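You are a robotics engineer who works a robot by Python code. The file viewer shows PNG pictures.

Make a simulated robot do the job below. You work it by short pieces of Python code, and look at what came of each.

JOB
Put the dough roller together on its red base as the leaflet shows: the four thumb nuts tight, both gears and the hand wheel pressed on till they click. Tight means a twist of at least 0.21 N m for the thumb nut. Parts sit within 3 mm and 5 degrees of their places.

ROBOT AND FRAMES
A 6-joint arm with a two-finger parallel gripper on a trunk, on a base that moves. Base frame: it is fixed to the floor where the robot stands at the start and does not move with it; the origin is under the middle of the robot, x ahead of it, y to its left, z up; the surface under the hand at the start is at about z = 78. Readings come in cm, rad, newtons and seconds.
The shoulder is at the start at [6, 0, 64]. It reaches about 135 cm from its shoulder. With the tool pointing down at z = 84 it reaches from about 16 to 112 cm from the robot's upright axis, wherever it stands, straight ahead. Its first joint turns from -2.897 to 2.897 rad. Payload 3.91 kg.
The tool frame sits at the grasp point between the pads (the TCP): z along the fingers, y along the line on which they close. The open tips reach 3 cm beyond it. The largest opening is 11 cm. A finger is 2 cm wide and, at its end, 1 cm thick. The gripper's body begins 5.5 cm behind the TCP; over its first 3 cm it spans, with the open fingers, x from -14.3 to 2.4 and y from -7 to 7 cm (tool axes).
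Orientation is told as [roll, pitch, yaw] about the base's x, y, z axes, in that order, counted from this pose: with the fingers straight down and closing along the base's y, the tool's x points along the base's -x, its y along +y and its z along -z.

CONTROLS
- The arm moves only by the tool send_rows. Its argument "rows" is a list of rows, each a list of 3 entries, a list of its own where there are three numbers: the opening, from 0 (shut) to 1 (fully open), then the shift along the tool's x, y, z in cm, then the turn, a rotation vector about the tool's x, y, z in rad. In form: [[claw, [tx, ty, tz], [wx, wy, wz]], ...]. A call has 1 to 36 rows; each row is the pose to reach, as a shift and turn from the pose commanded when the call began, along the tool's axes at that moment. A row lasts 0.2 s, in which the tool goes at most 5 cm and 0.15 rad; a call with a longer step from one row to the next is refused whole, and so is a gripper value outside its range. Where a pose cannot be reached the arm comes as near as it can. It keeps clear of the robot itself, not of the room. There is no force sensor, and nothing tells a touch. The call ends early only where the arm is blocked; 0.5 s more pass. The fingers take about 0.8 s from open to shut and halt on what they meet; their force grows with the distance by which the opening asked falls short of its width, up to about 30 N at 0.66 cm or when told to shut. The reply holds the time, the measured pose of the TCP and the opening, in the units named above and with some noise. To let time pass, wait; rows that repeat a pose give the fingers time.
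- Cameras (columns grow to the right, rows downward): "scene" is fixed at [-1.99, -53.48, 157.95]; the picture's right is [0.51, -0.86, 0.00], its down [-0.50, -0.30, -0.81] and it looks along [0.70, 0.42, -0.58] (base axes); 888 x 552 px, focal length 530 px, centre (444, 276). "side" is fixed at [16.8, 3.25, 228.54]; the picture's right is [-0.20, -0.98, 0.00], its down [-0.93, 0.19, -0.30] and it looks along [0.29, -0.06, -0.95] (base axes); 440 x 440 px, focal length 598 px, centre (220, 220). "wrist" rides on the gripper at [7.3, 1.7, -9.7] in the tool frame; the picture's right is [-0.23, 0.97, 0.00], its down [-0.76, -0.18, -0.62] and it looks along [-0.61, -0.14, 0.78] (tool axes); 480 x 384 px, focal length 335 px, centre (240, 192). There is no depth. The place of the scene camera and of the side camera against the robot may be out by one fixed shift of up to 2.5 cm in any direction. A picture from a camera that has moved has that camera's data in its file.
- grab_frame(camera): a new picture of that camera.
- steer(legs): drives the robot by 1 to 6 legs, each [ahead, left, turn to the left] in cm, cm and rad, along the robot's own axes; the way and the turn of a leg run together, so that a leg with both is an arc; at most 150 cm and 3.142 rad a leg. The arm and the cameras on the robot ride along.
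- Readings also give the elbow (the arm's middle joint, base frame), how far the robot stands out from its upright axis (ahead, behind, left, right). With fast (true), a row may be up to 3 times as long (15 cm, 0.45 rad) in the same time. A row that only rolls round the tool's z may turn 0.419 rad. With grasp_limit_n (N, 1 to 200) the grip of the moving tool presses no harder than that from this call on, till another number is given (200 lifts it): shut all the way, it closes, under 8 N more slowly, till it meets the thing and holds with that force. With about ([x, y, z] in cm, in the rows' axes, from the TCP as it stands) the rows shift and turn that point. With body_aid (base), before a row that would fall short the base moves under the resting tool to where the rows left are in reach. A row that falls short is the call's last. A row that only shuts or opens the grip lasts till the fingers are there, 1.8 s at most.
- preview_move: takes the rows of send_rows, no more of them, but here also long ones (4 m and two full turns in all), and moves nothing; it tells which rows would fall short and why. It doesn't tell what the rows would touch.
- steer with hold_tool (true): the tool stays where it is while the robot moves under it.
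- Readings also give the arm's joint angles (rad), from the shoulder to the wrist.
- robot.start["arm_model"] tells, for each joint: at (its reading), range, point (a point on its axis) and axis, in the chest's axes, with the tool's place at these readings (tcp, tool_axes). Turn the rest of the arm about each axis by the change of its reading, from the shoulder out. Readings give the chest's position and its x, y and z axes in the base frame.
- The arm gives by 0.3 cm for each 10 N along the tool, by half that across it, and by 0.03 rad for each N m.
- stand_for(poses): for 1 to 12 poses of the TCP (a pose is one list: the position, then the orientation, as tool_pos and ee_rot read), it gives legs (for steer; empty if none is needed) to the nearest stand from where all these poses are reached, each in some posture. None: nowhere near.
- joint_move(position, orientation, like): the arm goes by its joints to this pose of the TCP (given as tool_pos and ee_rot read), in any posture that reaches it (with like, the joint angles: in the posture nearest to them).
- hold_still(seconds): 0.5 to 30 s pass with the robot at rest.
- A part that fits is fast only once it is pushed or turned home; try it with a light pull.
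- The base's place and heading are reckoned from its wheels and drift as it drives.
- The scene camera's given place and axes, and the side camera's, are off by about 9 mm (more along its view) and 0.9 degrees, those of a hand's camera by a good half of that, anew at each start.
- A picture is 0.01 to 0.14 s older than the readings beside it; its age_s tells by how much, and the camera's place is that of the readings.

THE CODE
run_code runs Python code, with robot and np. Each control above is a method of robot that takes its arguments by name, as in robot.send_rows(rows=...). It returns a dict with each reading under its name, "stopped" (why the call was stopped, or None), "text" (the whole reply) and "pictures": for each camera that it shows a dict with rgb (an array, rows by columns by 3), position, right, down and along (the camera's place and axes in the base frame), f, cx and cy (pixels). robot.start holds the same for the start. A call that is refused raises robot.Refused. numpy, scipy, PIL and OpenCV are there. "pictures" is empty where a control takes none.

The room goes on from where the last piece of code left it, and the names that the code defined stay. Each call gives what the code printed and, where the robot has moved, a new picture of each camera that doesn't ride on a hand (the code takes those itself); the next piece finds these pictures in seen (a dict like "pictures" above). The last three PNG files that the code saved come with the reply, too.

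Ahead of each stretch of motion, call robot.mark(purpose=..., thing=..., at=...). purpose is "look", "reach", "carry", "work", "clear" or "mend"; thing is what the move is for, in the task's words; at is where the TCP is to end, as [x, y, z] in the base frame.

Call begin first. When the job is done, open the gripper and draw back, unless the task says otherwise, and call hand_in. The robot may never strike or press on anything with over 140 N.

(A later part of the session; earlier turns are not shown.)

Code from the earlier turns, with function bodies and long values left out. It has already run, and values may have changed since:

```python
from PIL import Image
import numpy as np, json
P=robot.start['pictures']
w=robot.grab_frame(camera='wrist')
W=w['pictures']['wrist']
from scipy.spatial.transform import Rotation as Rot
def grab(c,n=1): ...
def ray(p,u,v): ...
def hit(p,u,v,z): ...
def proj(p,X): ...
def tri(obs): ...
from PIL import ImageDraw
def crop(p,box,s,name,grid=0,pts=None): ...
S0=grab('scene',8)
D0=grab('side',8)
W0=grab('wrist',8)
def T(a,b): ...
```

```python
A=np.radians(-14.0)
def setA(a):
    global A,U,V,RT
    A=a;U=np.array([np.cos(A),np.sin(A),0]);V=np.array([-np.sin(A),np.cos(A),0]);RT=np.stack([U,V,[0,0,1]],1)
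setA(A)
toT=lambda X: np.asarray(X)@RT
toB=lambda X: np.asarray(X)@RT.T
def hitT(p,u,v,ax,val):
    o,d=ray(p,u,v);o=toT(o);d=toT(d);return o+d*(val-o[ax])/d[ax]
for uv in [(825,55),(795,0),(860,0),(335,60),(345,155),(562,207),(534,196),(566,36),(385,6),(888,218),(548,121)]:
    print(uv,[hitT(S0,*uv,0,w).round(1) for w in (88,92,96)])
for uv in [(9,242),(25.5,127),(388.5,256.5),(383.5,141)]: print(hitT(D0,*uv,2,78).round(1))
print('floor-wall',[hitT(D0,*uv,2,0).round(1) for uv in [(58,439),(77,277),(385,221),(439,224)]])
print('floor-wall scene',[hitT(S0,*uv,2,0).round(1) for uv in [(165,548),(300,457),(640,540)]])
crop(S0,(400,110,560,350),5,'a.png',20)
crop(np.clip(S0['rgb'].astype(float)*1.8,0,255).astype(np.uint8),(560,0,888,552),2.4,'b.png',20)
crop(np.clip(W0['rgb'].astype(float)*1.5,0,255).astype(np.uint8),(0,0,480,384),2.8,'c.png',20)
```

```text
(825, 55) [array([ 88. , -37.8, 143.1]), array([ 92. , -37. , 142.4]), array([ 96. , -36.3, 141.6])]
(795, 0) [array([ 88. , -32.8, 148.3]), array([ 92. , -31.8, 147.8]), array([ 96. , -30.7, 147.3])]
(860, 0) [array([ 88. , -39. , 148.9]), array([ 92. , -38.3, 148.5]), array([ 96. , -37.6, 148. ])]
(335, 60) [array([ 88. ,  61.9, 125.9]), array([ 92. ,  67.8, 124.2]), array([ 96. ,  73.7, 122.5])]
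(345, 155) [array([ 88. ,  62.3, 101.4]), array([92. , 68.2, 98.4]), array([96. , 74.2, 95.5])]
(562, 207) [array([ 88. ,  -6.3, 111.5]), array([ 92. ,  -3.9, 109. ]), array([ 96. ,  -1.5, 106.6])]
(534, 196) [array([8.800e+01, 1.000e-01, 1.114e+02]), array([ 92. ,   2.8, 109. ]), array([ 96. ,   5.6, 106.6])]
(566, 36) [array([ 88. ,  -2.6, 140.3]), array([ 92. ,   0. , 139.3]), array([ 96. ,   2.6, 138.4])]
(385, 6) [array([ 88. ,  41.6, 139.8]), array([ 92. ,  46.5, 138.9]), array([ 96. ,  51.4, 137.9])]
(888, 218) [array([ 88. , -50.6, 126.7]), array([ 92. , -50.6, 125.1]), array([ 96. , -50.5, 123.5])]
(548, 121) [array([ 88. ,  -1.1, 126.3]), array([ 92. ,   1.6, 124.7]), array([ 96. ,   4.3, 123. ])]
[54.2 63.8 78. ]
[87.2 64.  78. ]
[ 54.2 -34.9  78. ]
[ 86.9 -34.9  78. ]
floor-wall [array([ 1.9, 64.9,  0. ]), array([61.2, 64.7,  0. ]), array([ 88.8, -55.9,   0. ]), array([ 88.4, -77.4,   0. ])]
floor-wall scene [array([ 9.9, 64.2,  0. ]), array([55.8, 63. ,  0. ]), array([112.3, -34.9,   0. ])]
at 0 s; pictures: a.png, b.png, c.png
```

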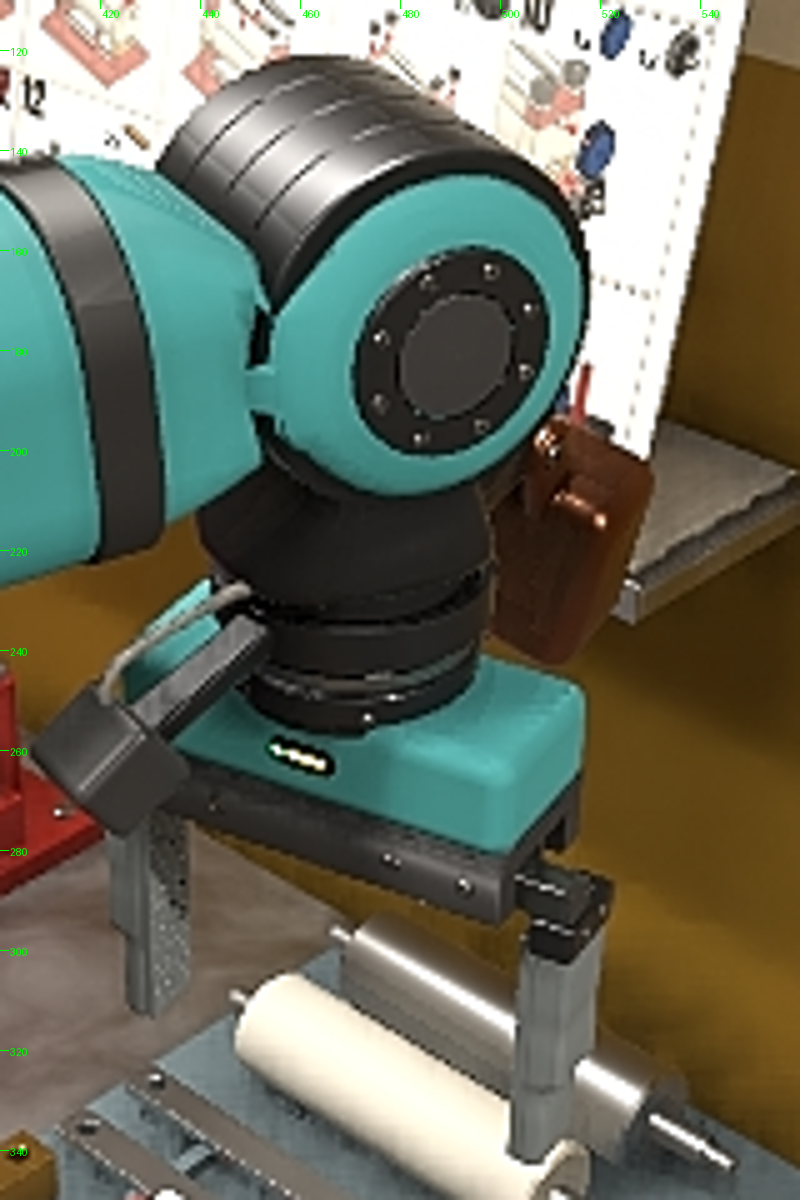

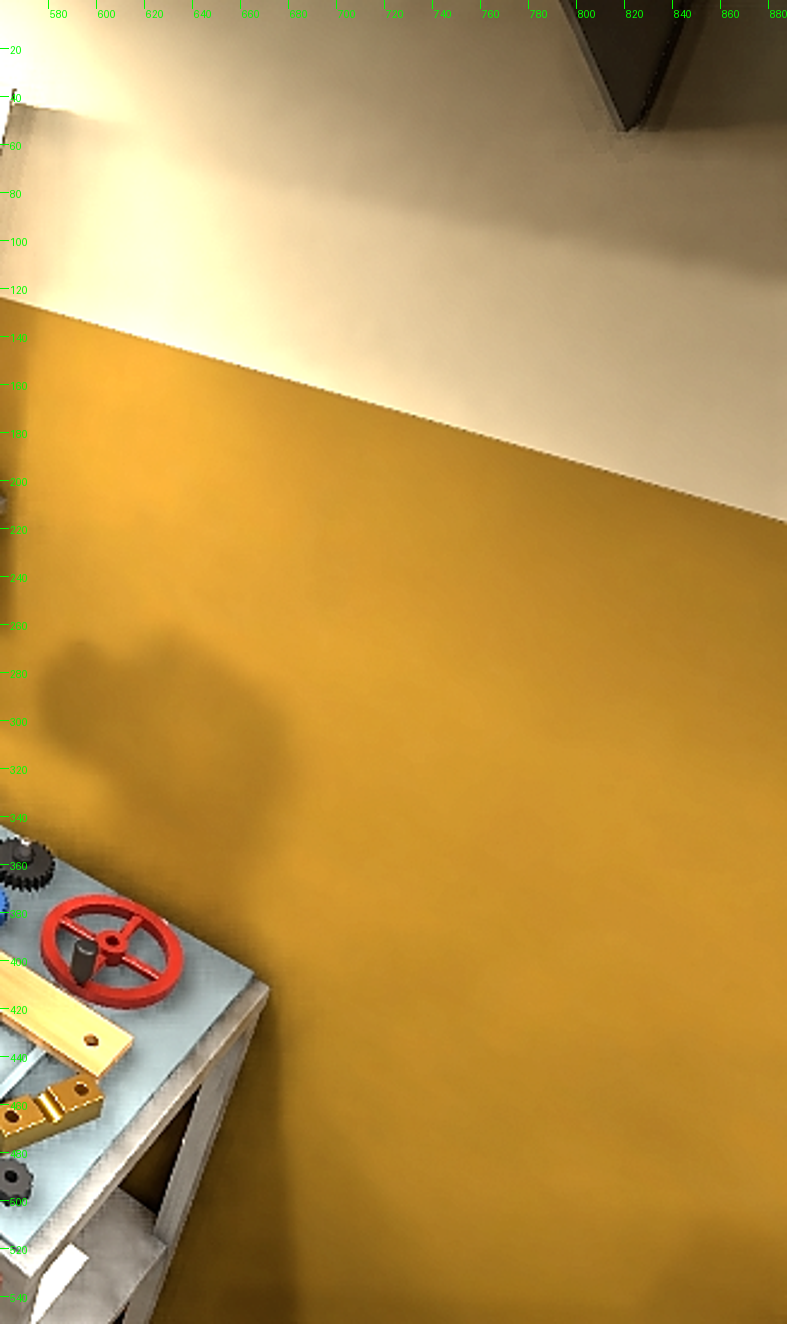

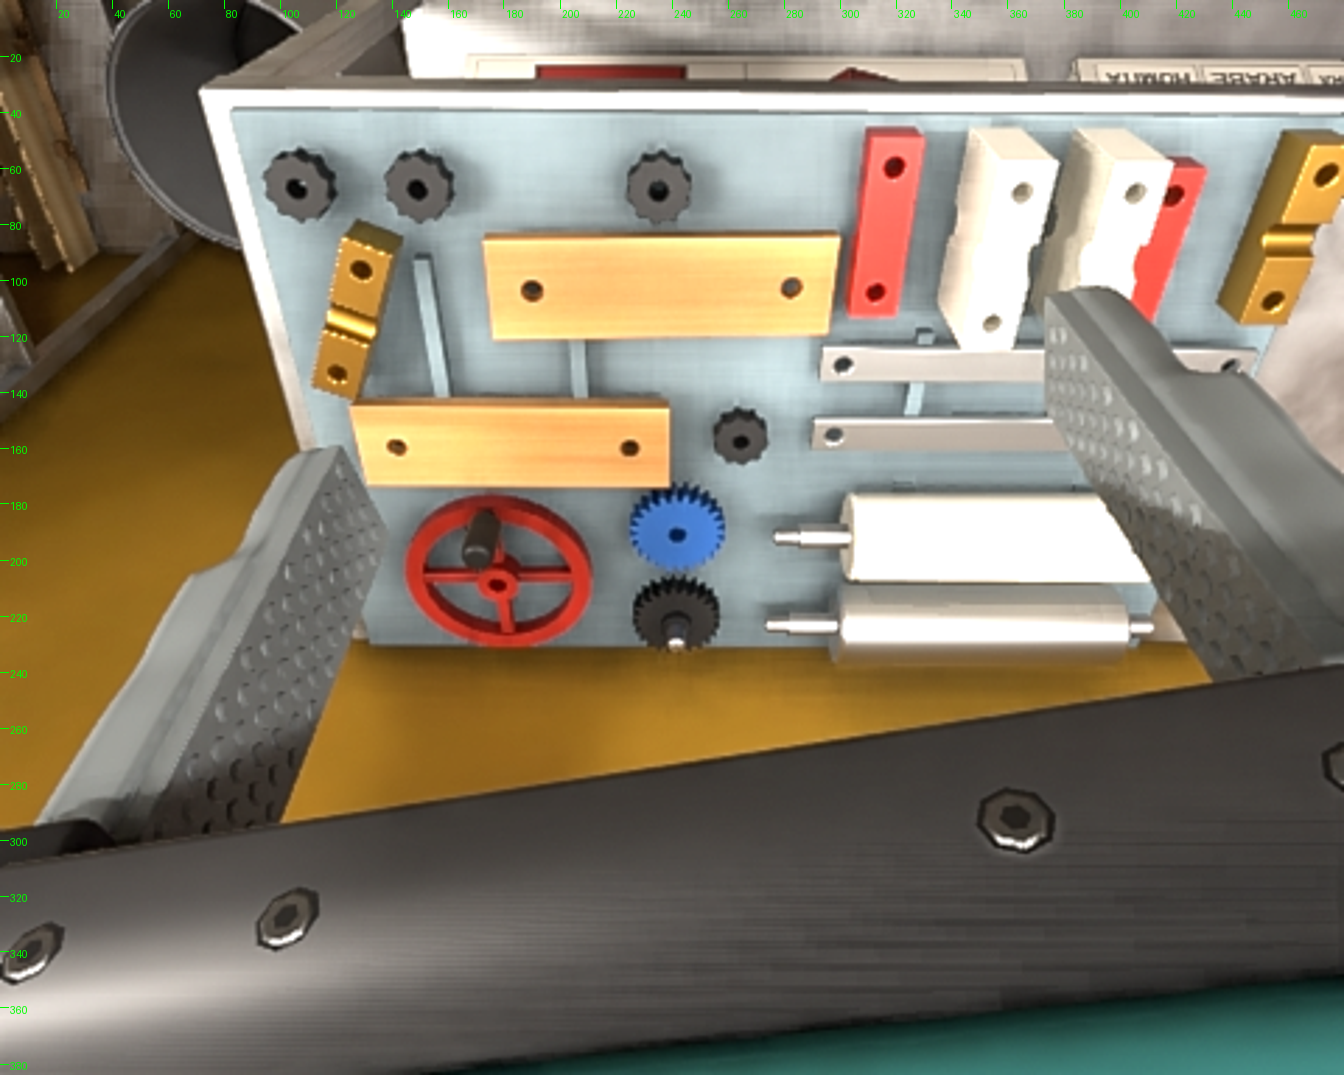

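```python
import pickle
R0=np.diag([-1.,1,-1])
def rpy2R(e): return Rot.from_euler('xyz',e).as_matrix()@R0
def R2rpy(R): return Rot.from_matrix(R@R0).as_euler('xyz')
def rz(a): return Rot.from_euler('z',a,degrees=True).as_matrix()
def ry(a): return Rot.from_euler('y',a,degrees=True).as_matrix()
def rx(a): return Rot.from_euler('x',a,degrees=True).as_matrix()
# orientation in table frame: yaw about z, pitch (fingers swing toward tool -x side)
def ori(yaw=0,pitch=0,roll=0): return rz(yaw)@ry(-pitch)@rx(roll)@R0
AM=robot.start['arm_model']
CH=np.array([6.06,-0.03,64.03]);CA=np.array(robot.start['chest axes']).T
def fk(q,allp=False):
    R=np.eye(3);t=np.zeros(3);pts=[];Rs=[]
    for i in range(7):
        ax=np.array(AM['axis'][i]);p=np.array(AM['point'][i])
        pts.append(CH+CA@(R@p+t))
        if i!=2:
            Ri=Rot.from_rotvec(ax/np.linalg.norm(ax)*(q[i]-AM['at'][i])).as_matrix()
            t=t+R@(p-Ri@p);R=R@Ri
        Rs.append((CA@R,CH+CA@t))
    P=CH+CA@(R@np.array(AM['tcp'])+t);Rt=CA@R@np.array(AM['tool_axes']).T
    return (P,Rt,pts,Rs) if allp else (P,Rt)
from scipy.optimize import least_squares
def ik(P,R,q0):
    idx=[0,1,3,4,5,6]
    def f(x):
        q=np.zeros(7);q[idx]=x;p,r=fk(q)
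        return np.r_[p-P,30*Rot.from_matrix(r.T@R).as_rotvec()]
    s=least_squares(f,np.array(q0)[idx],method='lm');q=np.zeros(7);q[idx]=s.x
    return q,np.abs(s.fun).max()
print(fk(AM['at']))
class St: pass
st=St(); st.r=robot.start
st.P=np.array(robot.start['tool_pos']);st.R=rpy2R([0,0,0]);st.g=1.0;st.q=np.array(robot.start['joint angles'])
def meas(r=None):
    r=r or st.r
    return toT(np.array(r['tool_pos'])),RT.T@rpy2R(r['ee_rot'])
def cmd(): return toT(st.P),RT.T@st.R
def dense(wps,blend):
    # wps: list of (P,R,g,v) in table frame; v = cm per row on the way to this point
    N=200;segs=len(wps)-1
    L=[max(np.linalg.norm(wps[i+1][0]-wps[i][0]),Rot.from_matrix(wps[i][1].T@wps[i+1][1]).magnitude()*25,1e-3) for i in range(segs)]
    def at(i,s):
        a,b=wps[i],wps[i+1];rv=Rot.from_matrix(a[1].T@b[1]).as_rotvec()
        return a[0]+(b[0]-a[0])*s,a[1]@Rot.from_rotvec(rv*s).as_matrix(),a[2]+(b[2]-a[2])*s,b[3]
    def mix(a,b,s):
        rv=Rot.from_matrix(a[1].T@b[1]).as_rotvec()
        return a[0]+(b[0]-a[0])*s,a[1]@Rot.from_rotvec(rv*s).as_matrix(),a[2]+(b[2]-a[2])*s,a[3]+(b[3]-a[3])*s
    bl=[0]+[min(blend[i-1] if hasattr(blend,'__len__') else blend,0.5*L[i-1] if i>1 else .9*L[0],0.5*L[i] if i<segs-1 else .9*L[i]) for i in range(1,segs)]+[0]
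    out=[]
    for i in range(segs):
        s0=bl[i]/L[i];s1=1-bl[i+1]/L[i]
        for s in np.linspace(s0,s1,60): out.append(at(i,s))
        if i<segs-1 and bl[i+1]>0:
            a=at(i,s1);m=at(i,1);b=at(i+1,bl[i+1]/L[i+1]);m=(m[0],m[1],m[2],(a[3]+b[3])/2)
            for s in np.linspace(0,1,30)[1:-1]: out.append(mix(mix(a,m,s),mix(m,b,s),s))
    return out,mix
def plan(wps,blend=4,wmax=0.125,start=None,acc=0.45):
    P,R=cmd();g=st.g
    if start is not None: P,R,g=start
    W=[(P,R,g,4.)]
    for w in wps:
        W.append((np.array(w.get('p',W[-1][0]),float),w.get('R',W[-1][1]),w.get('g',W[-1][2]),w.get('v',4.2)))
    D,mix=dense(W,blend)
    n=len(D);ds=np.zeros(n-1);vm=np.zeros(n-1)
    for i in range(n-1):
        dp=np.linalg.norm(D[i+1][0]-D[i][0]);da=Rot.from_matrix(D[i][1].T@D[i+1][1]).magnitude();dg=abs(D[i+1][2]-D[i][2])
        ds[i]=max(dp/4.2,da/wmax,dg/0.22,1e-7)
        vm[i]=min(1,ds[i]/max(dp/D[i+1][3],1e-9))
    v=np.r_[0,np.minimum(vm[:-1],vm[1:]),0]
    for i in range(n-1): v[i+1]=min(v[i+1],np.sqrt(v[i]**2+2*acc*ds[i]))
    for i in range(n-2,-1,-1): v[i]=min(v[i],np.sqrt(v[i+1]**2+2*acc*ds[i]))
    t=np.r_[0,np.cumsum(ds/np.maximum((v[:-1]+v[1:])/2,1e-4))]
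    m=max(1,int(np.ceil(t[-1])));out=[]
    for k in range(1,m+1):
        x=np.interp(t[-1]*k/m,t,np.arange(n));i=min(int(x),n-2);a=mix(D[i],D[i+1],x-i);out.append(a[:3])
    return out
def torows(poses):
    P,R=cmd()
    return [[float(np.clip(g,0,1)),[float(x) for x in R.T@(p-P)],[float(x) for x in Rot.from_matrix(R.T@r).as_rotvec()]] for p,r,g in poses]
LOG=[]
def show(r=None):
    r=r or st.r;p,R=meas(r);pc,Rc=cmd()
    print('t',r['clock'],'stop',r['stopped'],'| meas T',p.round(2),'err',(p-pc).round(2),'roterr',np.degrees(Rot.from_matrix(R@Rc.T).as_rotvec()).round(2),'open',r['opening'],'q',r['joint angles'])
def send(poses,**kw):
    for k in range(0,len(poses),36):
        ch=poses[k:k+36]
        r=robot.send_rows(rows=torows(ch),**kw);st.r=r;st.q=np.array(r['joint angles']);LOG.append({a:b for a,b in r.items() if a!='pictures'})
        if r['stopped']:
            print('STOPPED',r['text']);st.P=np.array(r['tool_pos']);st.R=rpy2R(r['ee_rot']);st.g=ch[-1][2];show();return r
        st.P=toB(ch[-1][0]);st.R=RT@ch[-1][1];st.g=ch[-1][2]
    show();return r
def mark(purpose,thing,pT): robot.mark(purpose=purpose,thing=thing,at=[float(round(x,1)) for x in toB(pT)])
def joints(poses,q=None):
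    q=st.q.copy() if q is None else q;Q=[]
    for p,R,g in poses:
        q,e=ik(toB(p),RT@R,q);Q.append(q)
    return np.array(Q)
# nominal wrist camera in tool frame
Pm,Rm=np.array(robot.start['tool_pos']),rpy2R(robot.start['ee_rot'])
CAMP=Rm.T@(W0['position']-Pm);CAMR=Rm.T@np.stack([W0['right'],W0['down'],W0['along']],1);print(CAMP,CAMR.T)
def camat(pT,RTt):
    P=toB(pT);R=RT@RTt;C=R@CAMR
    return dict(position=P+R@CAMP,right=C[:,0],down=C[:,1],along=C[:,2],f=334.8,cx=240,cy=192)
leaf=np.array([[78,-4,111],[78,38,111],[85,38,136],[85,-4,136],[81.5,17,123.5],[76,-6,111]])
for p,R in [((62,7,125),ori(13,55)),((62,29,125),ori(13,55)),((60,17,126),ori(10,56))]:
    c=camat(p,R);print(toT(c['position']).round(1),toT(c['along']).round(2),toT(c['right']).round(2),proj(c,toB(leaf)).round().tolist())
```

```text
(array([ 47.5957  , -27.213495, 111.778115]), array([[-1.0000058e+00, -2.0200000e-04,  9.0000000e-04],
       [-1.9797000e-04,  1.0000007e+00, -3.0000000e-04],
       [-9.0014000e-04, -2.9960000e-04, -1.0000065e+00]]))
[ 7.12790288  1.87711906 -9.77287698] [[-2.30173570e-01  9.73170313e-01  1.69826553e-04]
 [-7.60797239e-01 -1.79861510e-01 -6.23661109e-01]
 [-6.06938594e-01 -1.43706228e-01  7.81693452e-01]]
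[ 49.8   6.1 124.8] [1.   0.08 0.05] [-0.09  0.98  0.19] [[51.0, 35.0], [530.0, -37.0], [504.0, 225.0], [135.0, 306.0], [318.0, 147.0], [10.0, 27.0]]
[ 49.8  28.1 124.8] [1.   0.08 0.05] [-0.09  0.98  0.19] [[-254.0, 81.0], [294.0, -1.0], [319.0, 265.0], [-90.0, 355.0], [87.0, 191.0], [-327.0, 77.0]]
[ 47.8  16.7 125.6] [1.   0.03 0.07] [-0.04  0.98  0.19] [[-46.0, 51.0], [428.0, -34.0], [425.0, 226.0], [61.0, 300.0], [224.0, 152.0], [-92.0, 46.0]]
at 0 s; pictures: none, as the robot has not moved
```

```python
def tool_for_cam(cp,elev,az=0):
    e=np.radians(elev);al=np.array([np.cos(e),0,np.sin(e)]);ri=np.array([0,1.,0]);C=rz(az)@np.stack([ri,np.cross(al,ri),al],1)
    R=Rot.from_matrix(C@CAMR.T).as_matrix();return np.array(cp)-R@np.array([7.3,1.7,-9.7]),R
p1,R1=tool_for_cam((51,7,125),3)
c=camat(p1,R1);print(p1,R1.round(2),proj(c,toB(leaf)).round().tolist())
ps=plan([dict(p=p1,R=R1)])
Q=joints(ps);print(len(ps));print(Q.round(2))
for q in Q[::3]: print(toT(fk(q,True)[2][5]).round(1),toT(fk(q,True)[2][3]).round(1))
print(robot.preview_move(rows=torows(ps))['text'])
```

```text
[ 63.25012673   7.02762387 125.45125598] [[-0.57 -0.13  0.81]
 [-0.23  0.97  0.  ]
 [-0.79 -0.19 -0.58]] [[97.0, -6.0], [633.0, -6.0], [539.0, 280.0], [131.0, 280.0], [348.0, 156.0], [57.0, -21.0]]
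10
[[ 0.57 -0.16  0.    1.65  0.01  1.62 -0.57]
 [ 0.54 -0.17  0.    1.64  0.03  1.57 -0.53]
 [ 0.49 -0.2   0.    1.64  0.06  1.48 -0.48]
 [ 0.43 -0.22  0.    1.64  0.07  1.38 -0.43]
 [ 0.37 -0.24  0.    1.64  0.06  1.27 -0.37]
 [ 0.31 -0.26  0.    1.64  0.04  1.16 -0.3 ]
 [ 0.24 -0.27  0.    1.65 -0.    1.04 -0.23]
 [ 0.17 -0.27  0.    1.65 -0.07  0.93 -0.14]
 [ 0.12 -0.28  0.    1.65 -0.13  0.85 -0.08]
 [ 0.11 -0.27  0.    1.65 -0.15  0.82 -0.05]]
[ 52.7 -14.3 132.4] [  1.3   2.9 123.4]
[ 49.7  -6.8 135.9] [ -2.7   3.  122.9]
[ 47.2   1.7 137.5] [ -5.6   1.4 122.5]
[ 46.6   7.  137.4] [-5.800e+00 -1.000e-01  1.224e+02]
every row is in reach
at 0 s; pictures: scene, side
```

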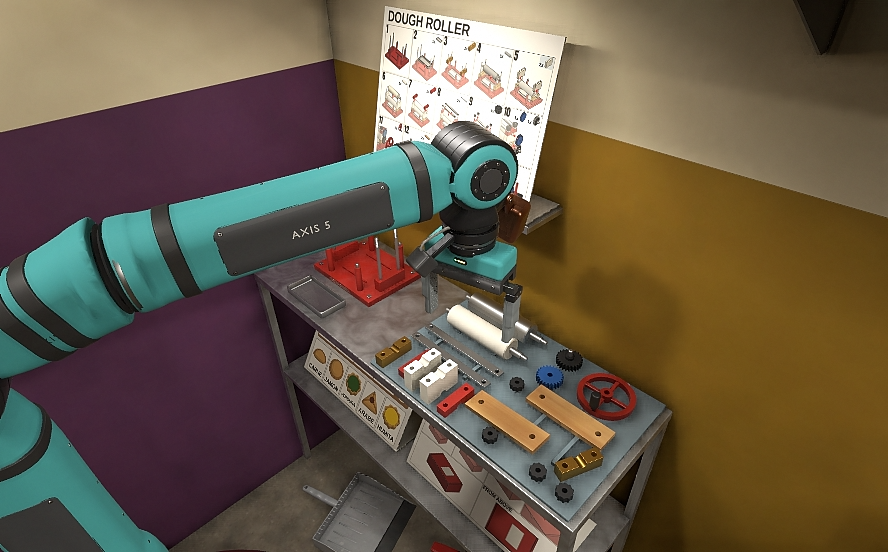

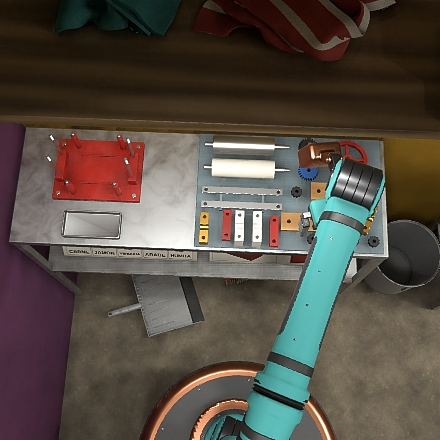

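```python
VIEWS={}
def snap(name,n=4,fixed=True):
    v=dict(w=grab('wrist',n),r={a:b for a,b in st.r.items() if a!='pictures'},cmd=(st.P.copy(),st.R.copy()))
    if fixed: v['s']=grab('scene',n);v['d']=grab('side',n)
    VIEWS[name]=v
    pickle.dump(VIEWS,open('views.pkl','wb'))
    return v
VIEWS['start']=dict(w=W0,s=S0,d=D0,r={a:b for a,b in robot.start.items() if a!='pictures'},cmd=(st.P.copy(),st.R.copy()))
p1,R1=tool_for_cam((51,9,122.5),3)
mark('look','leaflet',p1)
send(plan([dict(p=p1,R=R1)]))
v=snap('leaf1',6)
Image.fromarray(v['w']['rgb']).rotate(180).resize((1440,1152),Image.LANCZOS).save('a.png')
print({k:x for k,x in v['w'].items() if k!='rgb'})
```

```text
t 3.2 stop None | meas T [ 63.13   9.05 122.97] err [-0.12  0.02  0.02] roterr [ 0.13 -0.12  0.17] open 11.02 q [0.061, -0.286, 0.0, 1.705, -0.204, 0.787, 0.019]
{'position': array([ 51.55,  -3.38, 122.55]), 'right': array([ 0.2349,  0.972 , -0.0011]), 'down': array([-0.0522,  0.0138,  0.9986]), 'along': array([ 0.9706, -0.2345,  0.0539]), 'f': 334.8, 'cx': 240.0, 'cy': 192.0, 'age_s': 0.018}
at 3 s; pictures: scene, side, a.png
```

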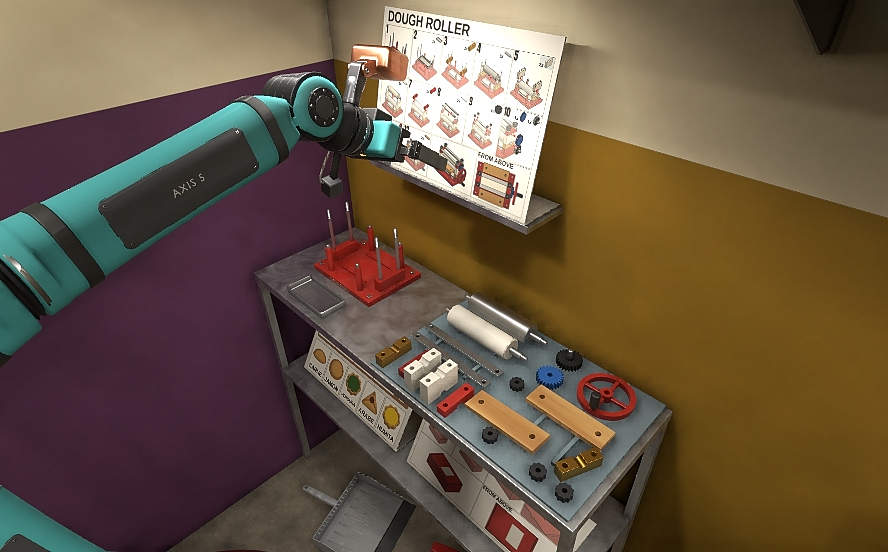

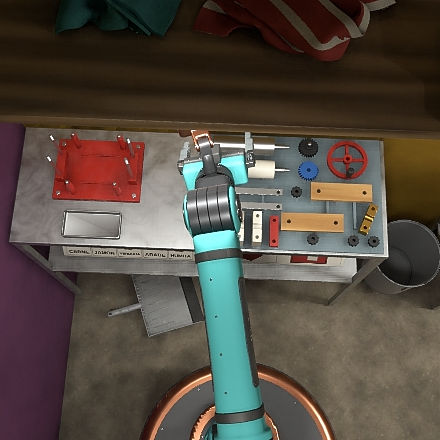

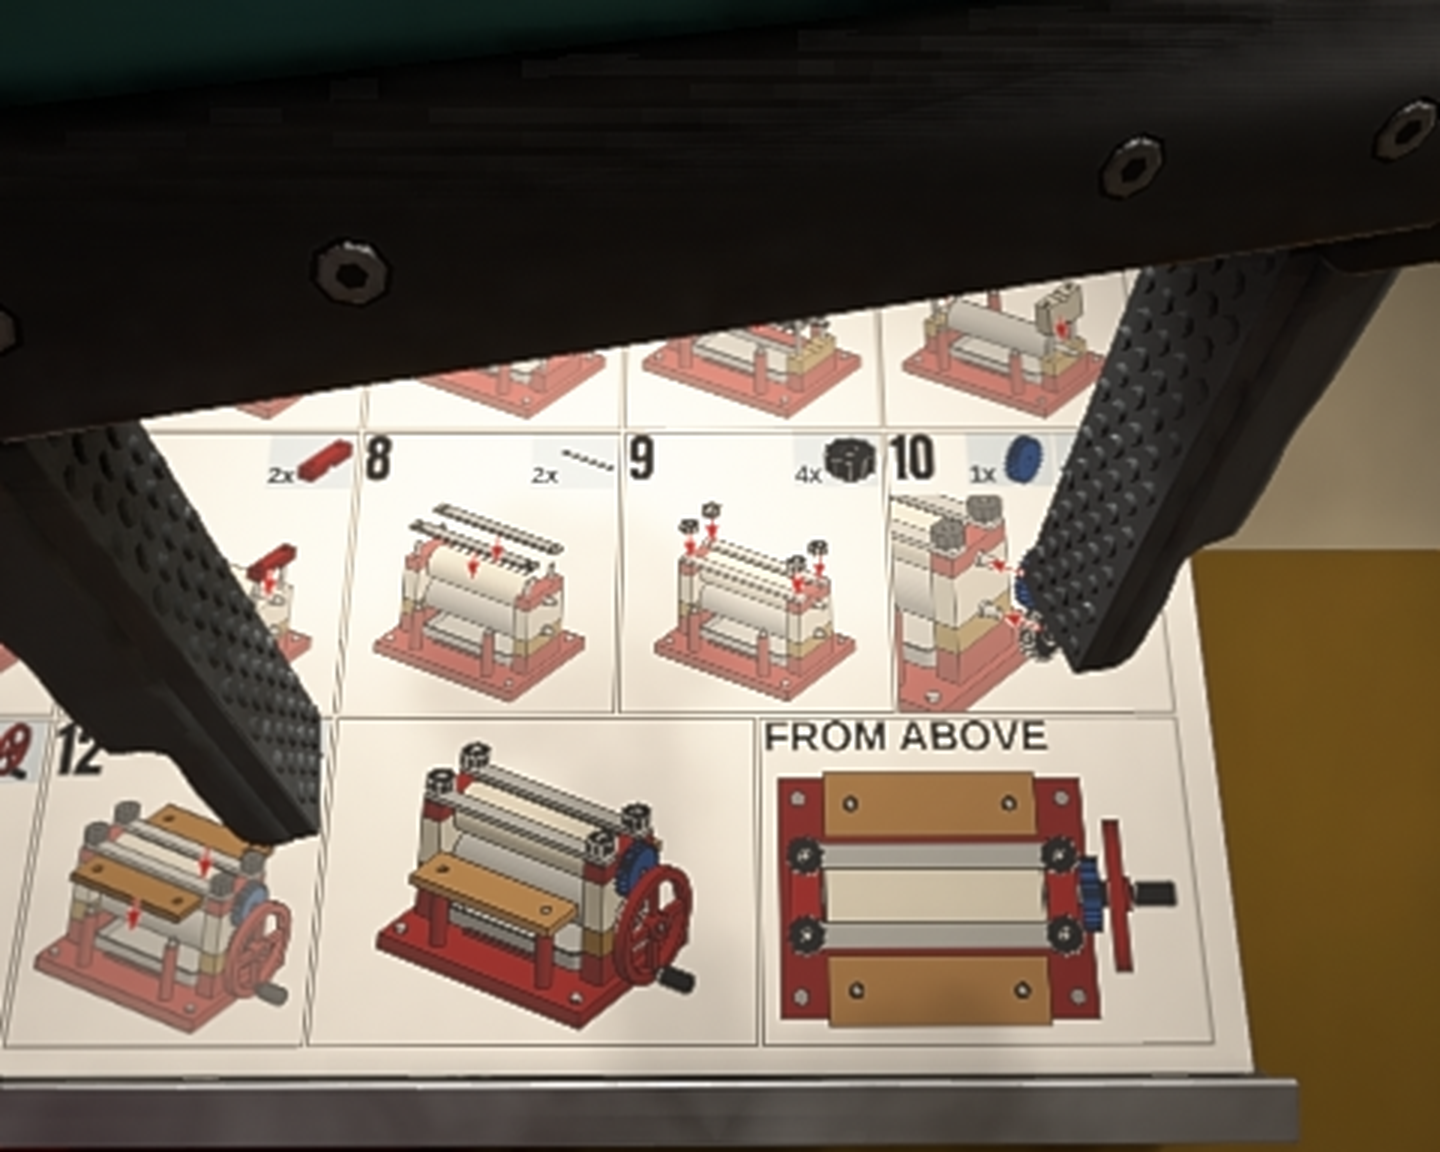

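```python
wr=v['w']['rgb'][::-1,::-1].copy()
crop(wr,(110,232,420,355),5,'a.png')
crop(wr,(200,85,400,245),7,'b.png')
crop(v['s'],(300,30,580,330),4.5,'c.png',20)
```

```text
at 3 s; pictures: a.png, b.png, c.png
```

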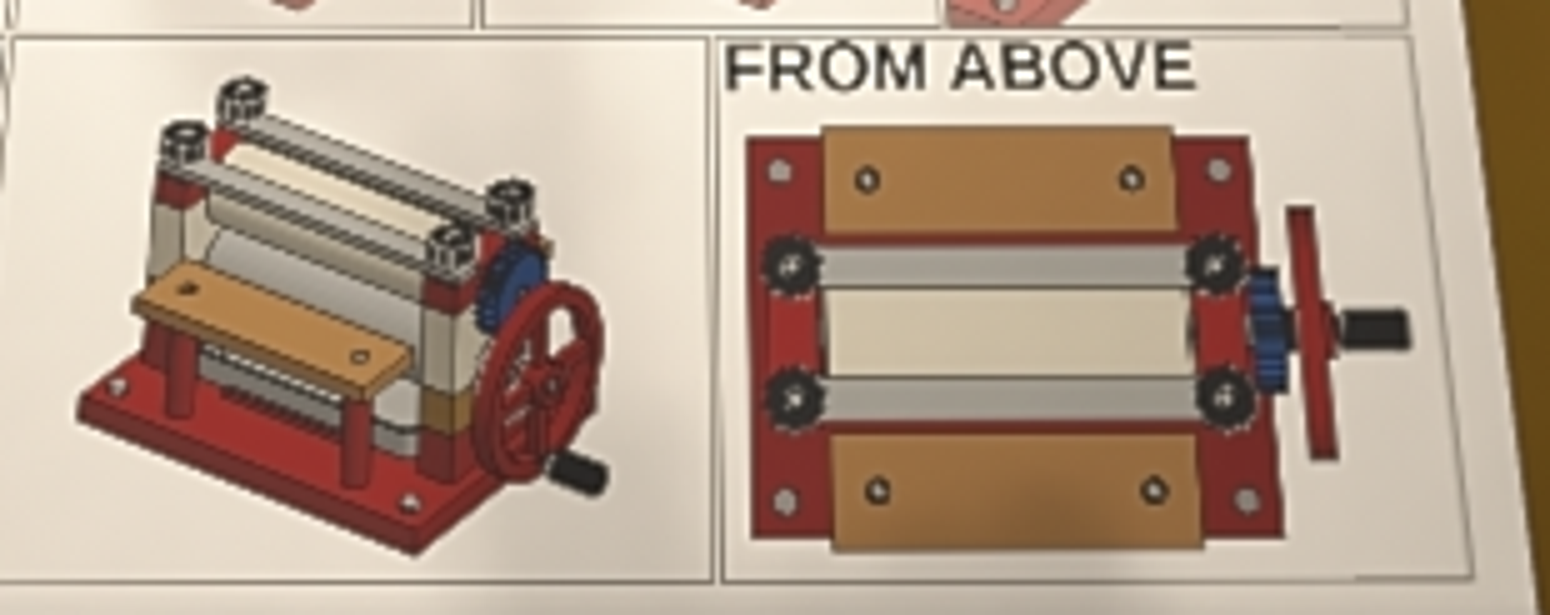

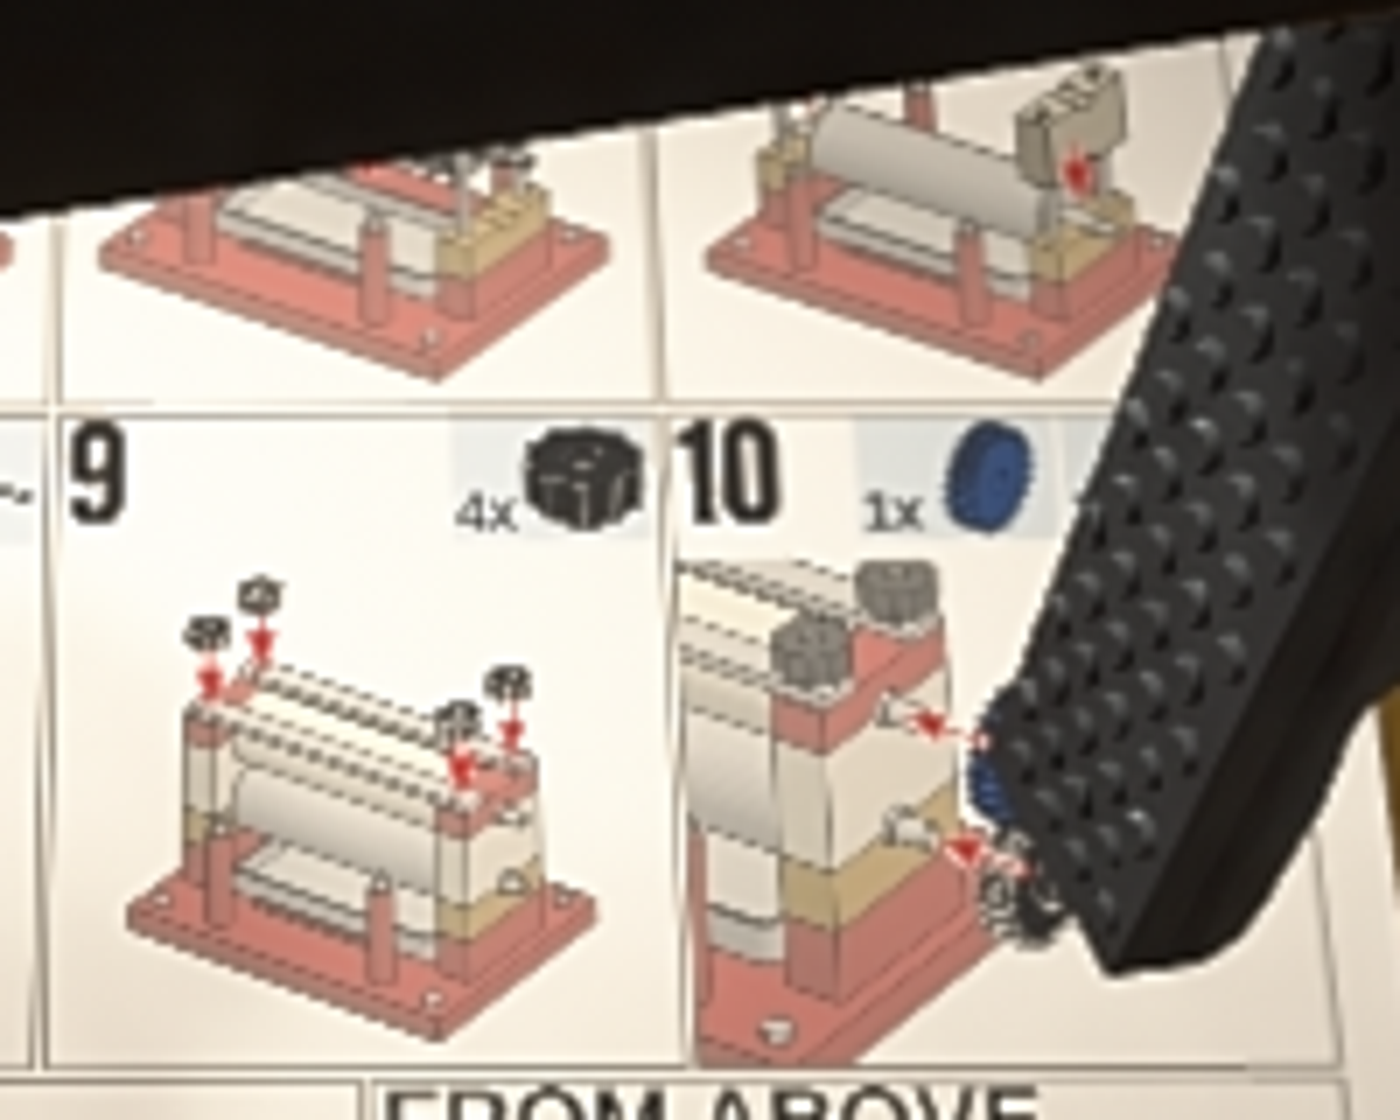

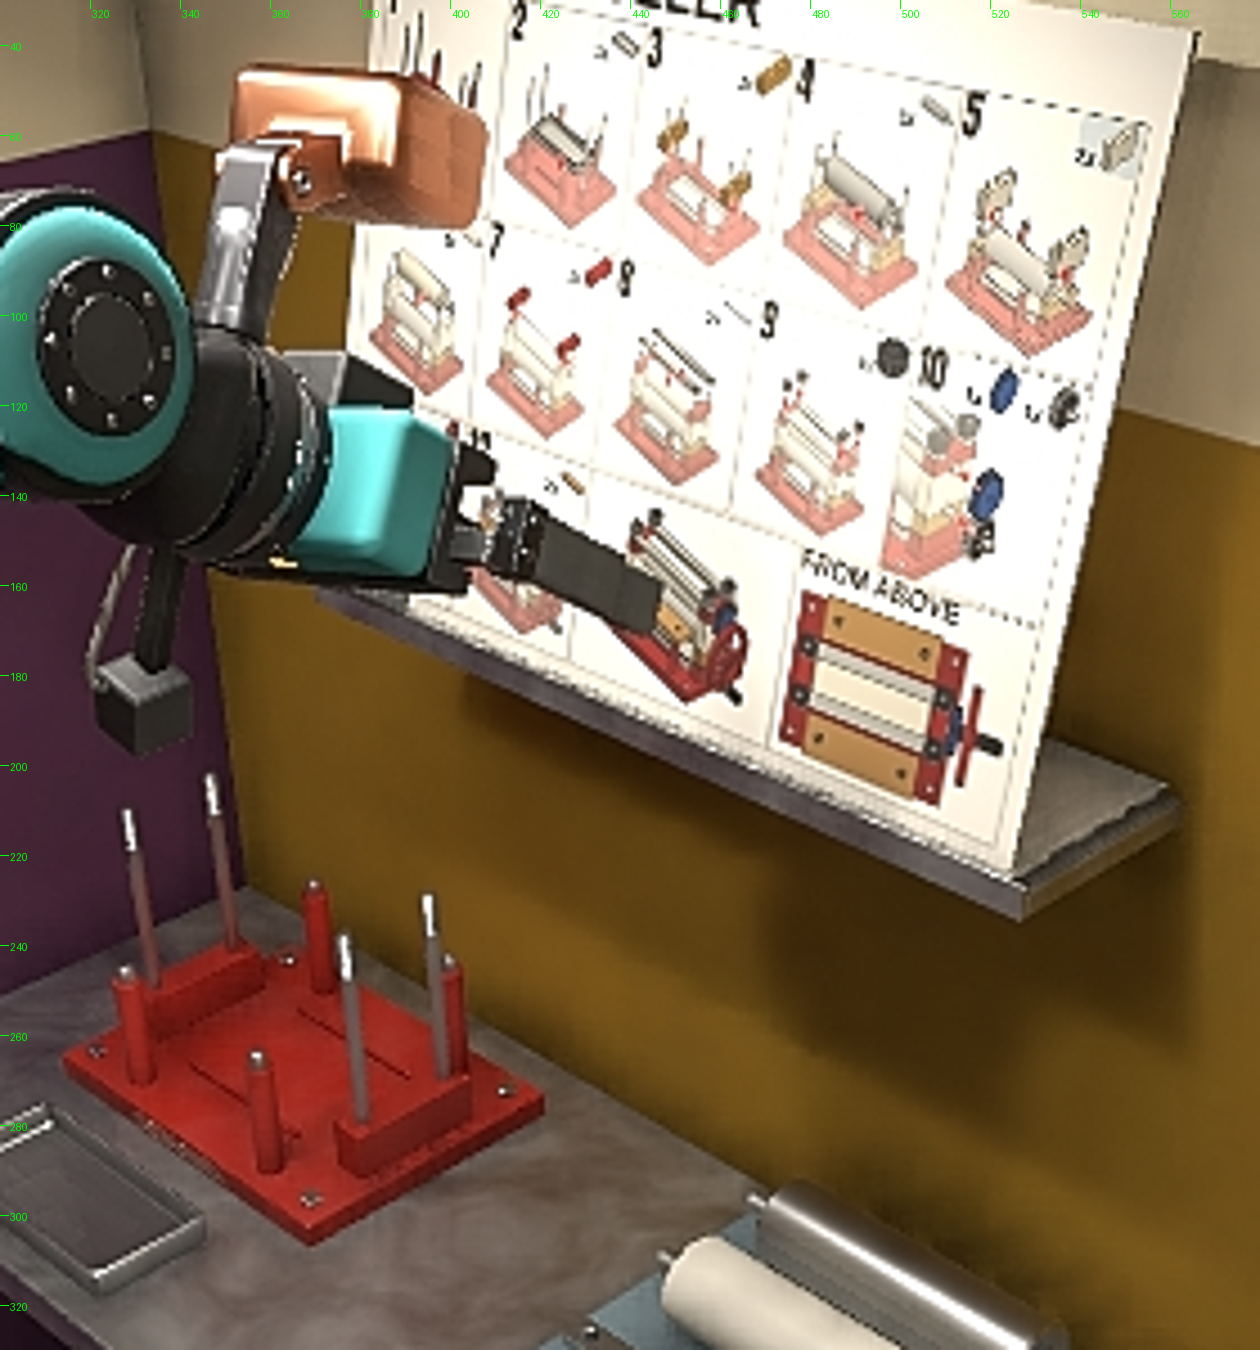

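```python
v1=VIEWS['leaf1'];v0=VIEWS['start']
for nm,a,b in [('shelf top',(526.5,225.5),(47.7,24)),('shelf bot',(526.5,234),(47.7,3)),('leaf BR',(524.5,222),(62.3,26))]:
    X,r=tri([(v1['s'],*a),(v1['w'],*b)]);print(nm,toT(X).round(1),r)
Xs=toT(tri([(v1['s'],526.5,234),(v1['w'],47.7,3)])[0])
print('left end',hitT(S0,370,163,0,Xs[0]).round(1),hitT(S0,370,163,2,Xs[2]).round(1),'back',hitT(S0,562,212,2,Xs[2]).round(1))
crop(v1['d'],(165,115,270,250),9,'a.png',10)
crop(v0['d'],(285,130,395,250),9,'b.png',10)
crop(v1['s'],(260,35,460,205),7,'c.png',10)
```

```text
shelf top [ 78.1  -5.7 111. ] [array([-0.37,  1.58]), array([1.7 , 3.88])]
shelf bot [ 78.3  -5.8 109.3] [array([-0.37,  1.35]), array([1.45, 3.47])]
leaf BR [ 78.6  -4.8 111. ] [array([-0.47,  2.09]), array([2.11, 5.05])]
left end [ 78.3  38.2 109.4] [ 78.5  38.5 109.3] back [ 89.9  -5.3 109.3]
at 3 s; pictures: a.png, b.png, c.png
```

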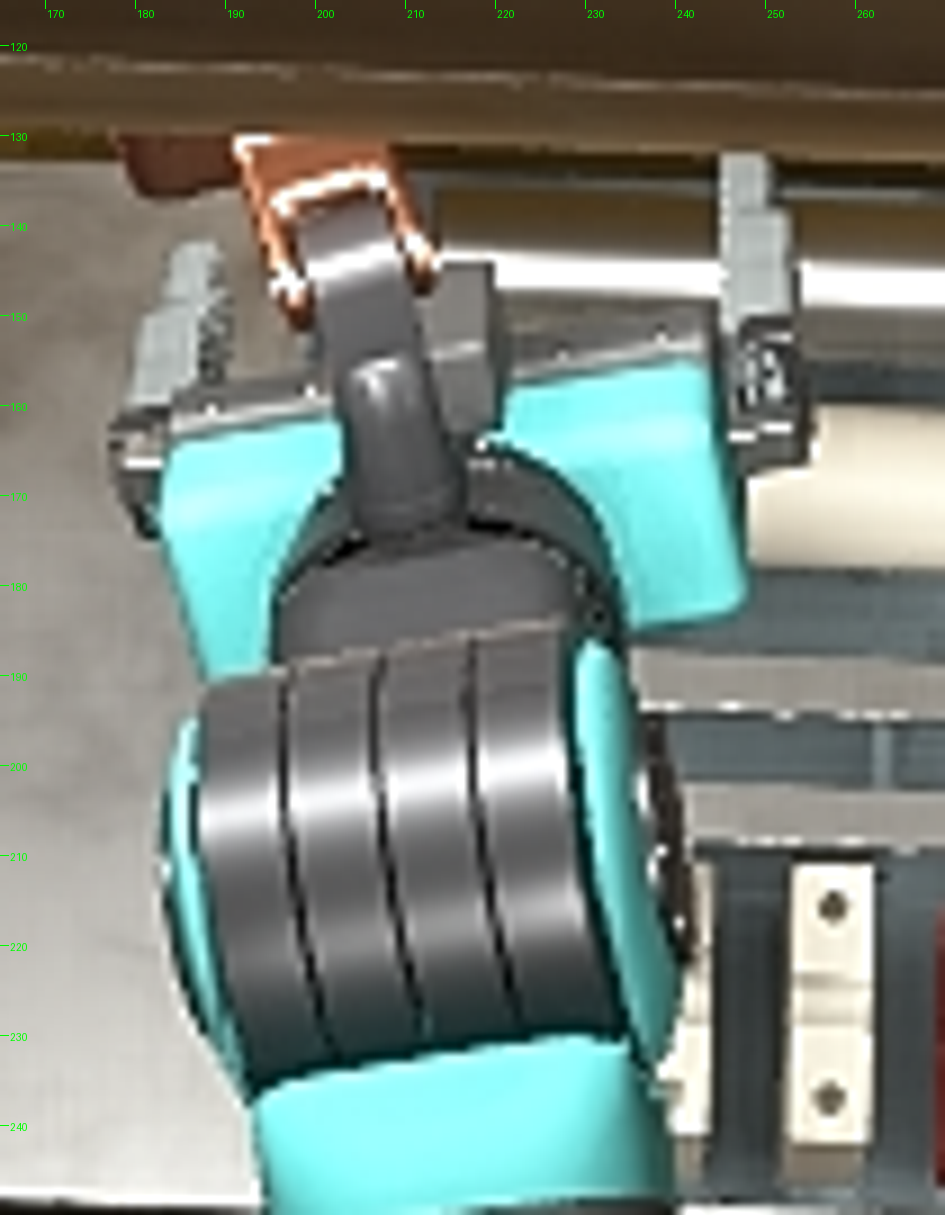

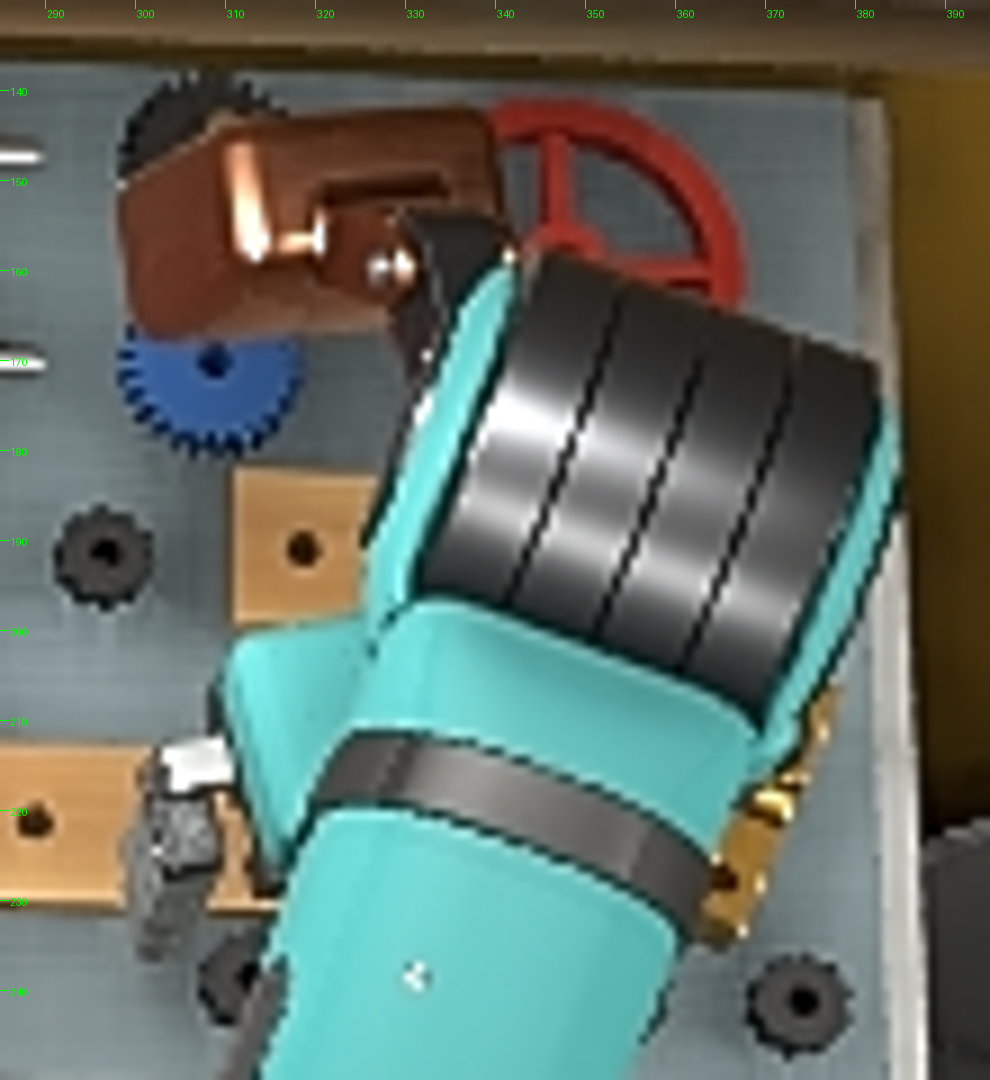

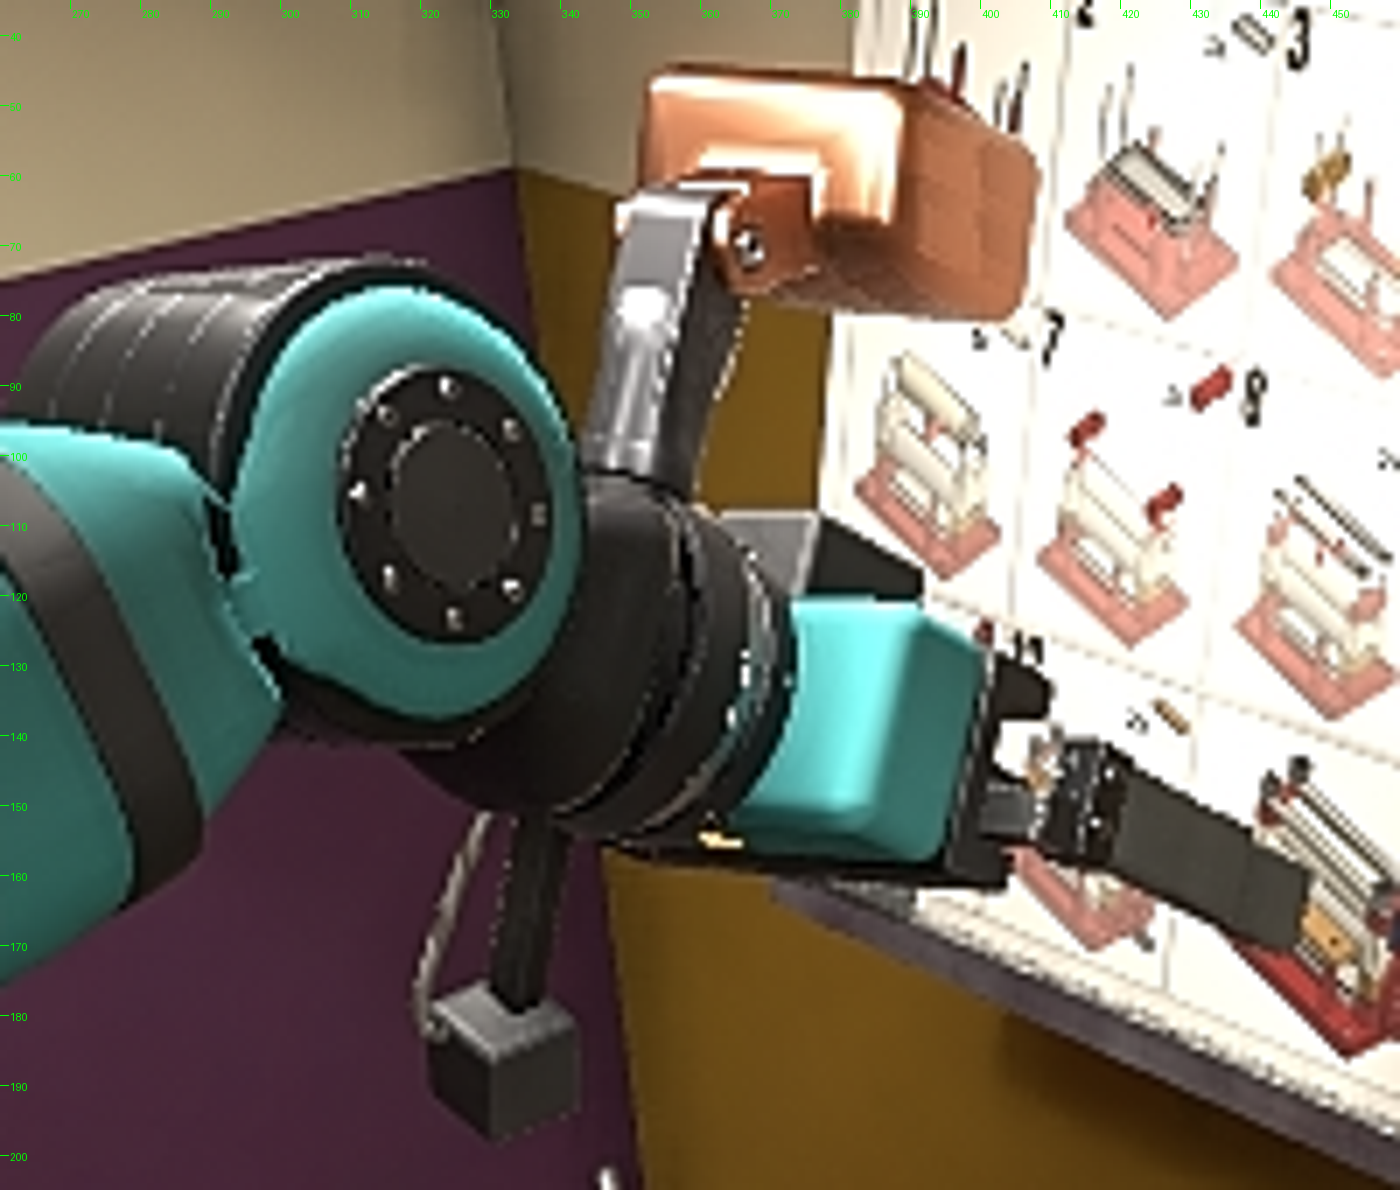

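```python
S1=grab('scene',12);D1=grab('side',12)
crop(S1,(365,285,565,425),7,'a.png',10)
crop(S1,(455,335,680,535),6,'b.png',10)
crop(D1,(262,128,392,260),10,'c.png',10)
for i in range(3):
    w=robot.grab_frame(camera='wrist')['pictures']['wrist'];print(w['position'],w['along'],w['age_s'])
for k in VIEWS:
    w=VIEWS[k]['w'];r=VIEWS[k]['r'];Rm=rpy2R(r['ee_rot']);print(Rm.T@(w['position']-np.array(r['tool_pos'])),np.degrees(Rot.from_matrix((Rm@CAMR).T@np.stack([w['right'],w['down'],w['along']],1)).as_rotvec()), fk(r['joint angles'])[0]-r['tool_pos'],r['chest position'],r['robot x, y, heading'])
```

```text
[ 51.55  -3.38 122.55] [ 0.9706 -0.2345  0.0539] 0.018
[ 51.55  -3.38 122.55] [ 0.9706 -0.2345  0.0539] 0.018
[ 51.55  -3.38 122.55] [ 0.9706 -0.2345  0.0539] 0.018
[ 7.12790288  1.87711906 -9.77287698] [ 3.41276021e-15 -1.58117564e-15  4.03288443e-15] [-0.16203143  0.08363397  0.34227848] [6.06, -0.03, 64.03] [-0.12, 0.06, 0.007]
[ 7.2302882   1.89268763 -9.76530932] [ 0.03058686  0.25761258 -0.17983777] [-0.24246222  0.06129346  0.28562298] [6.03, 0.02, 64.03] [-0.12, 0.06, 0.007]
at 3 s; pictures: a.png, b.png, c.png
```

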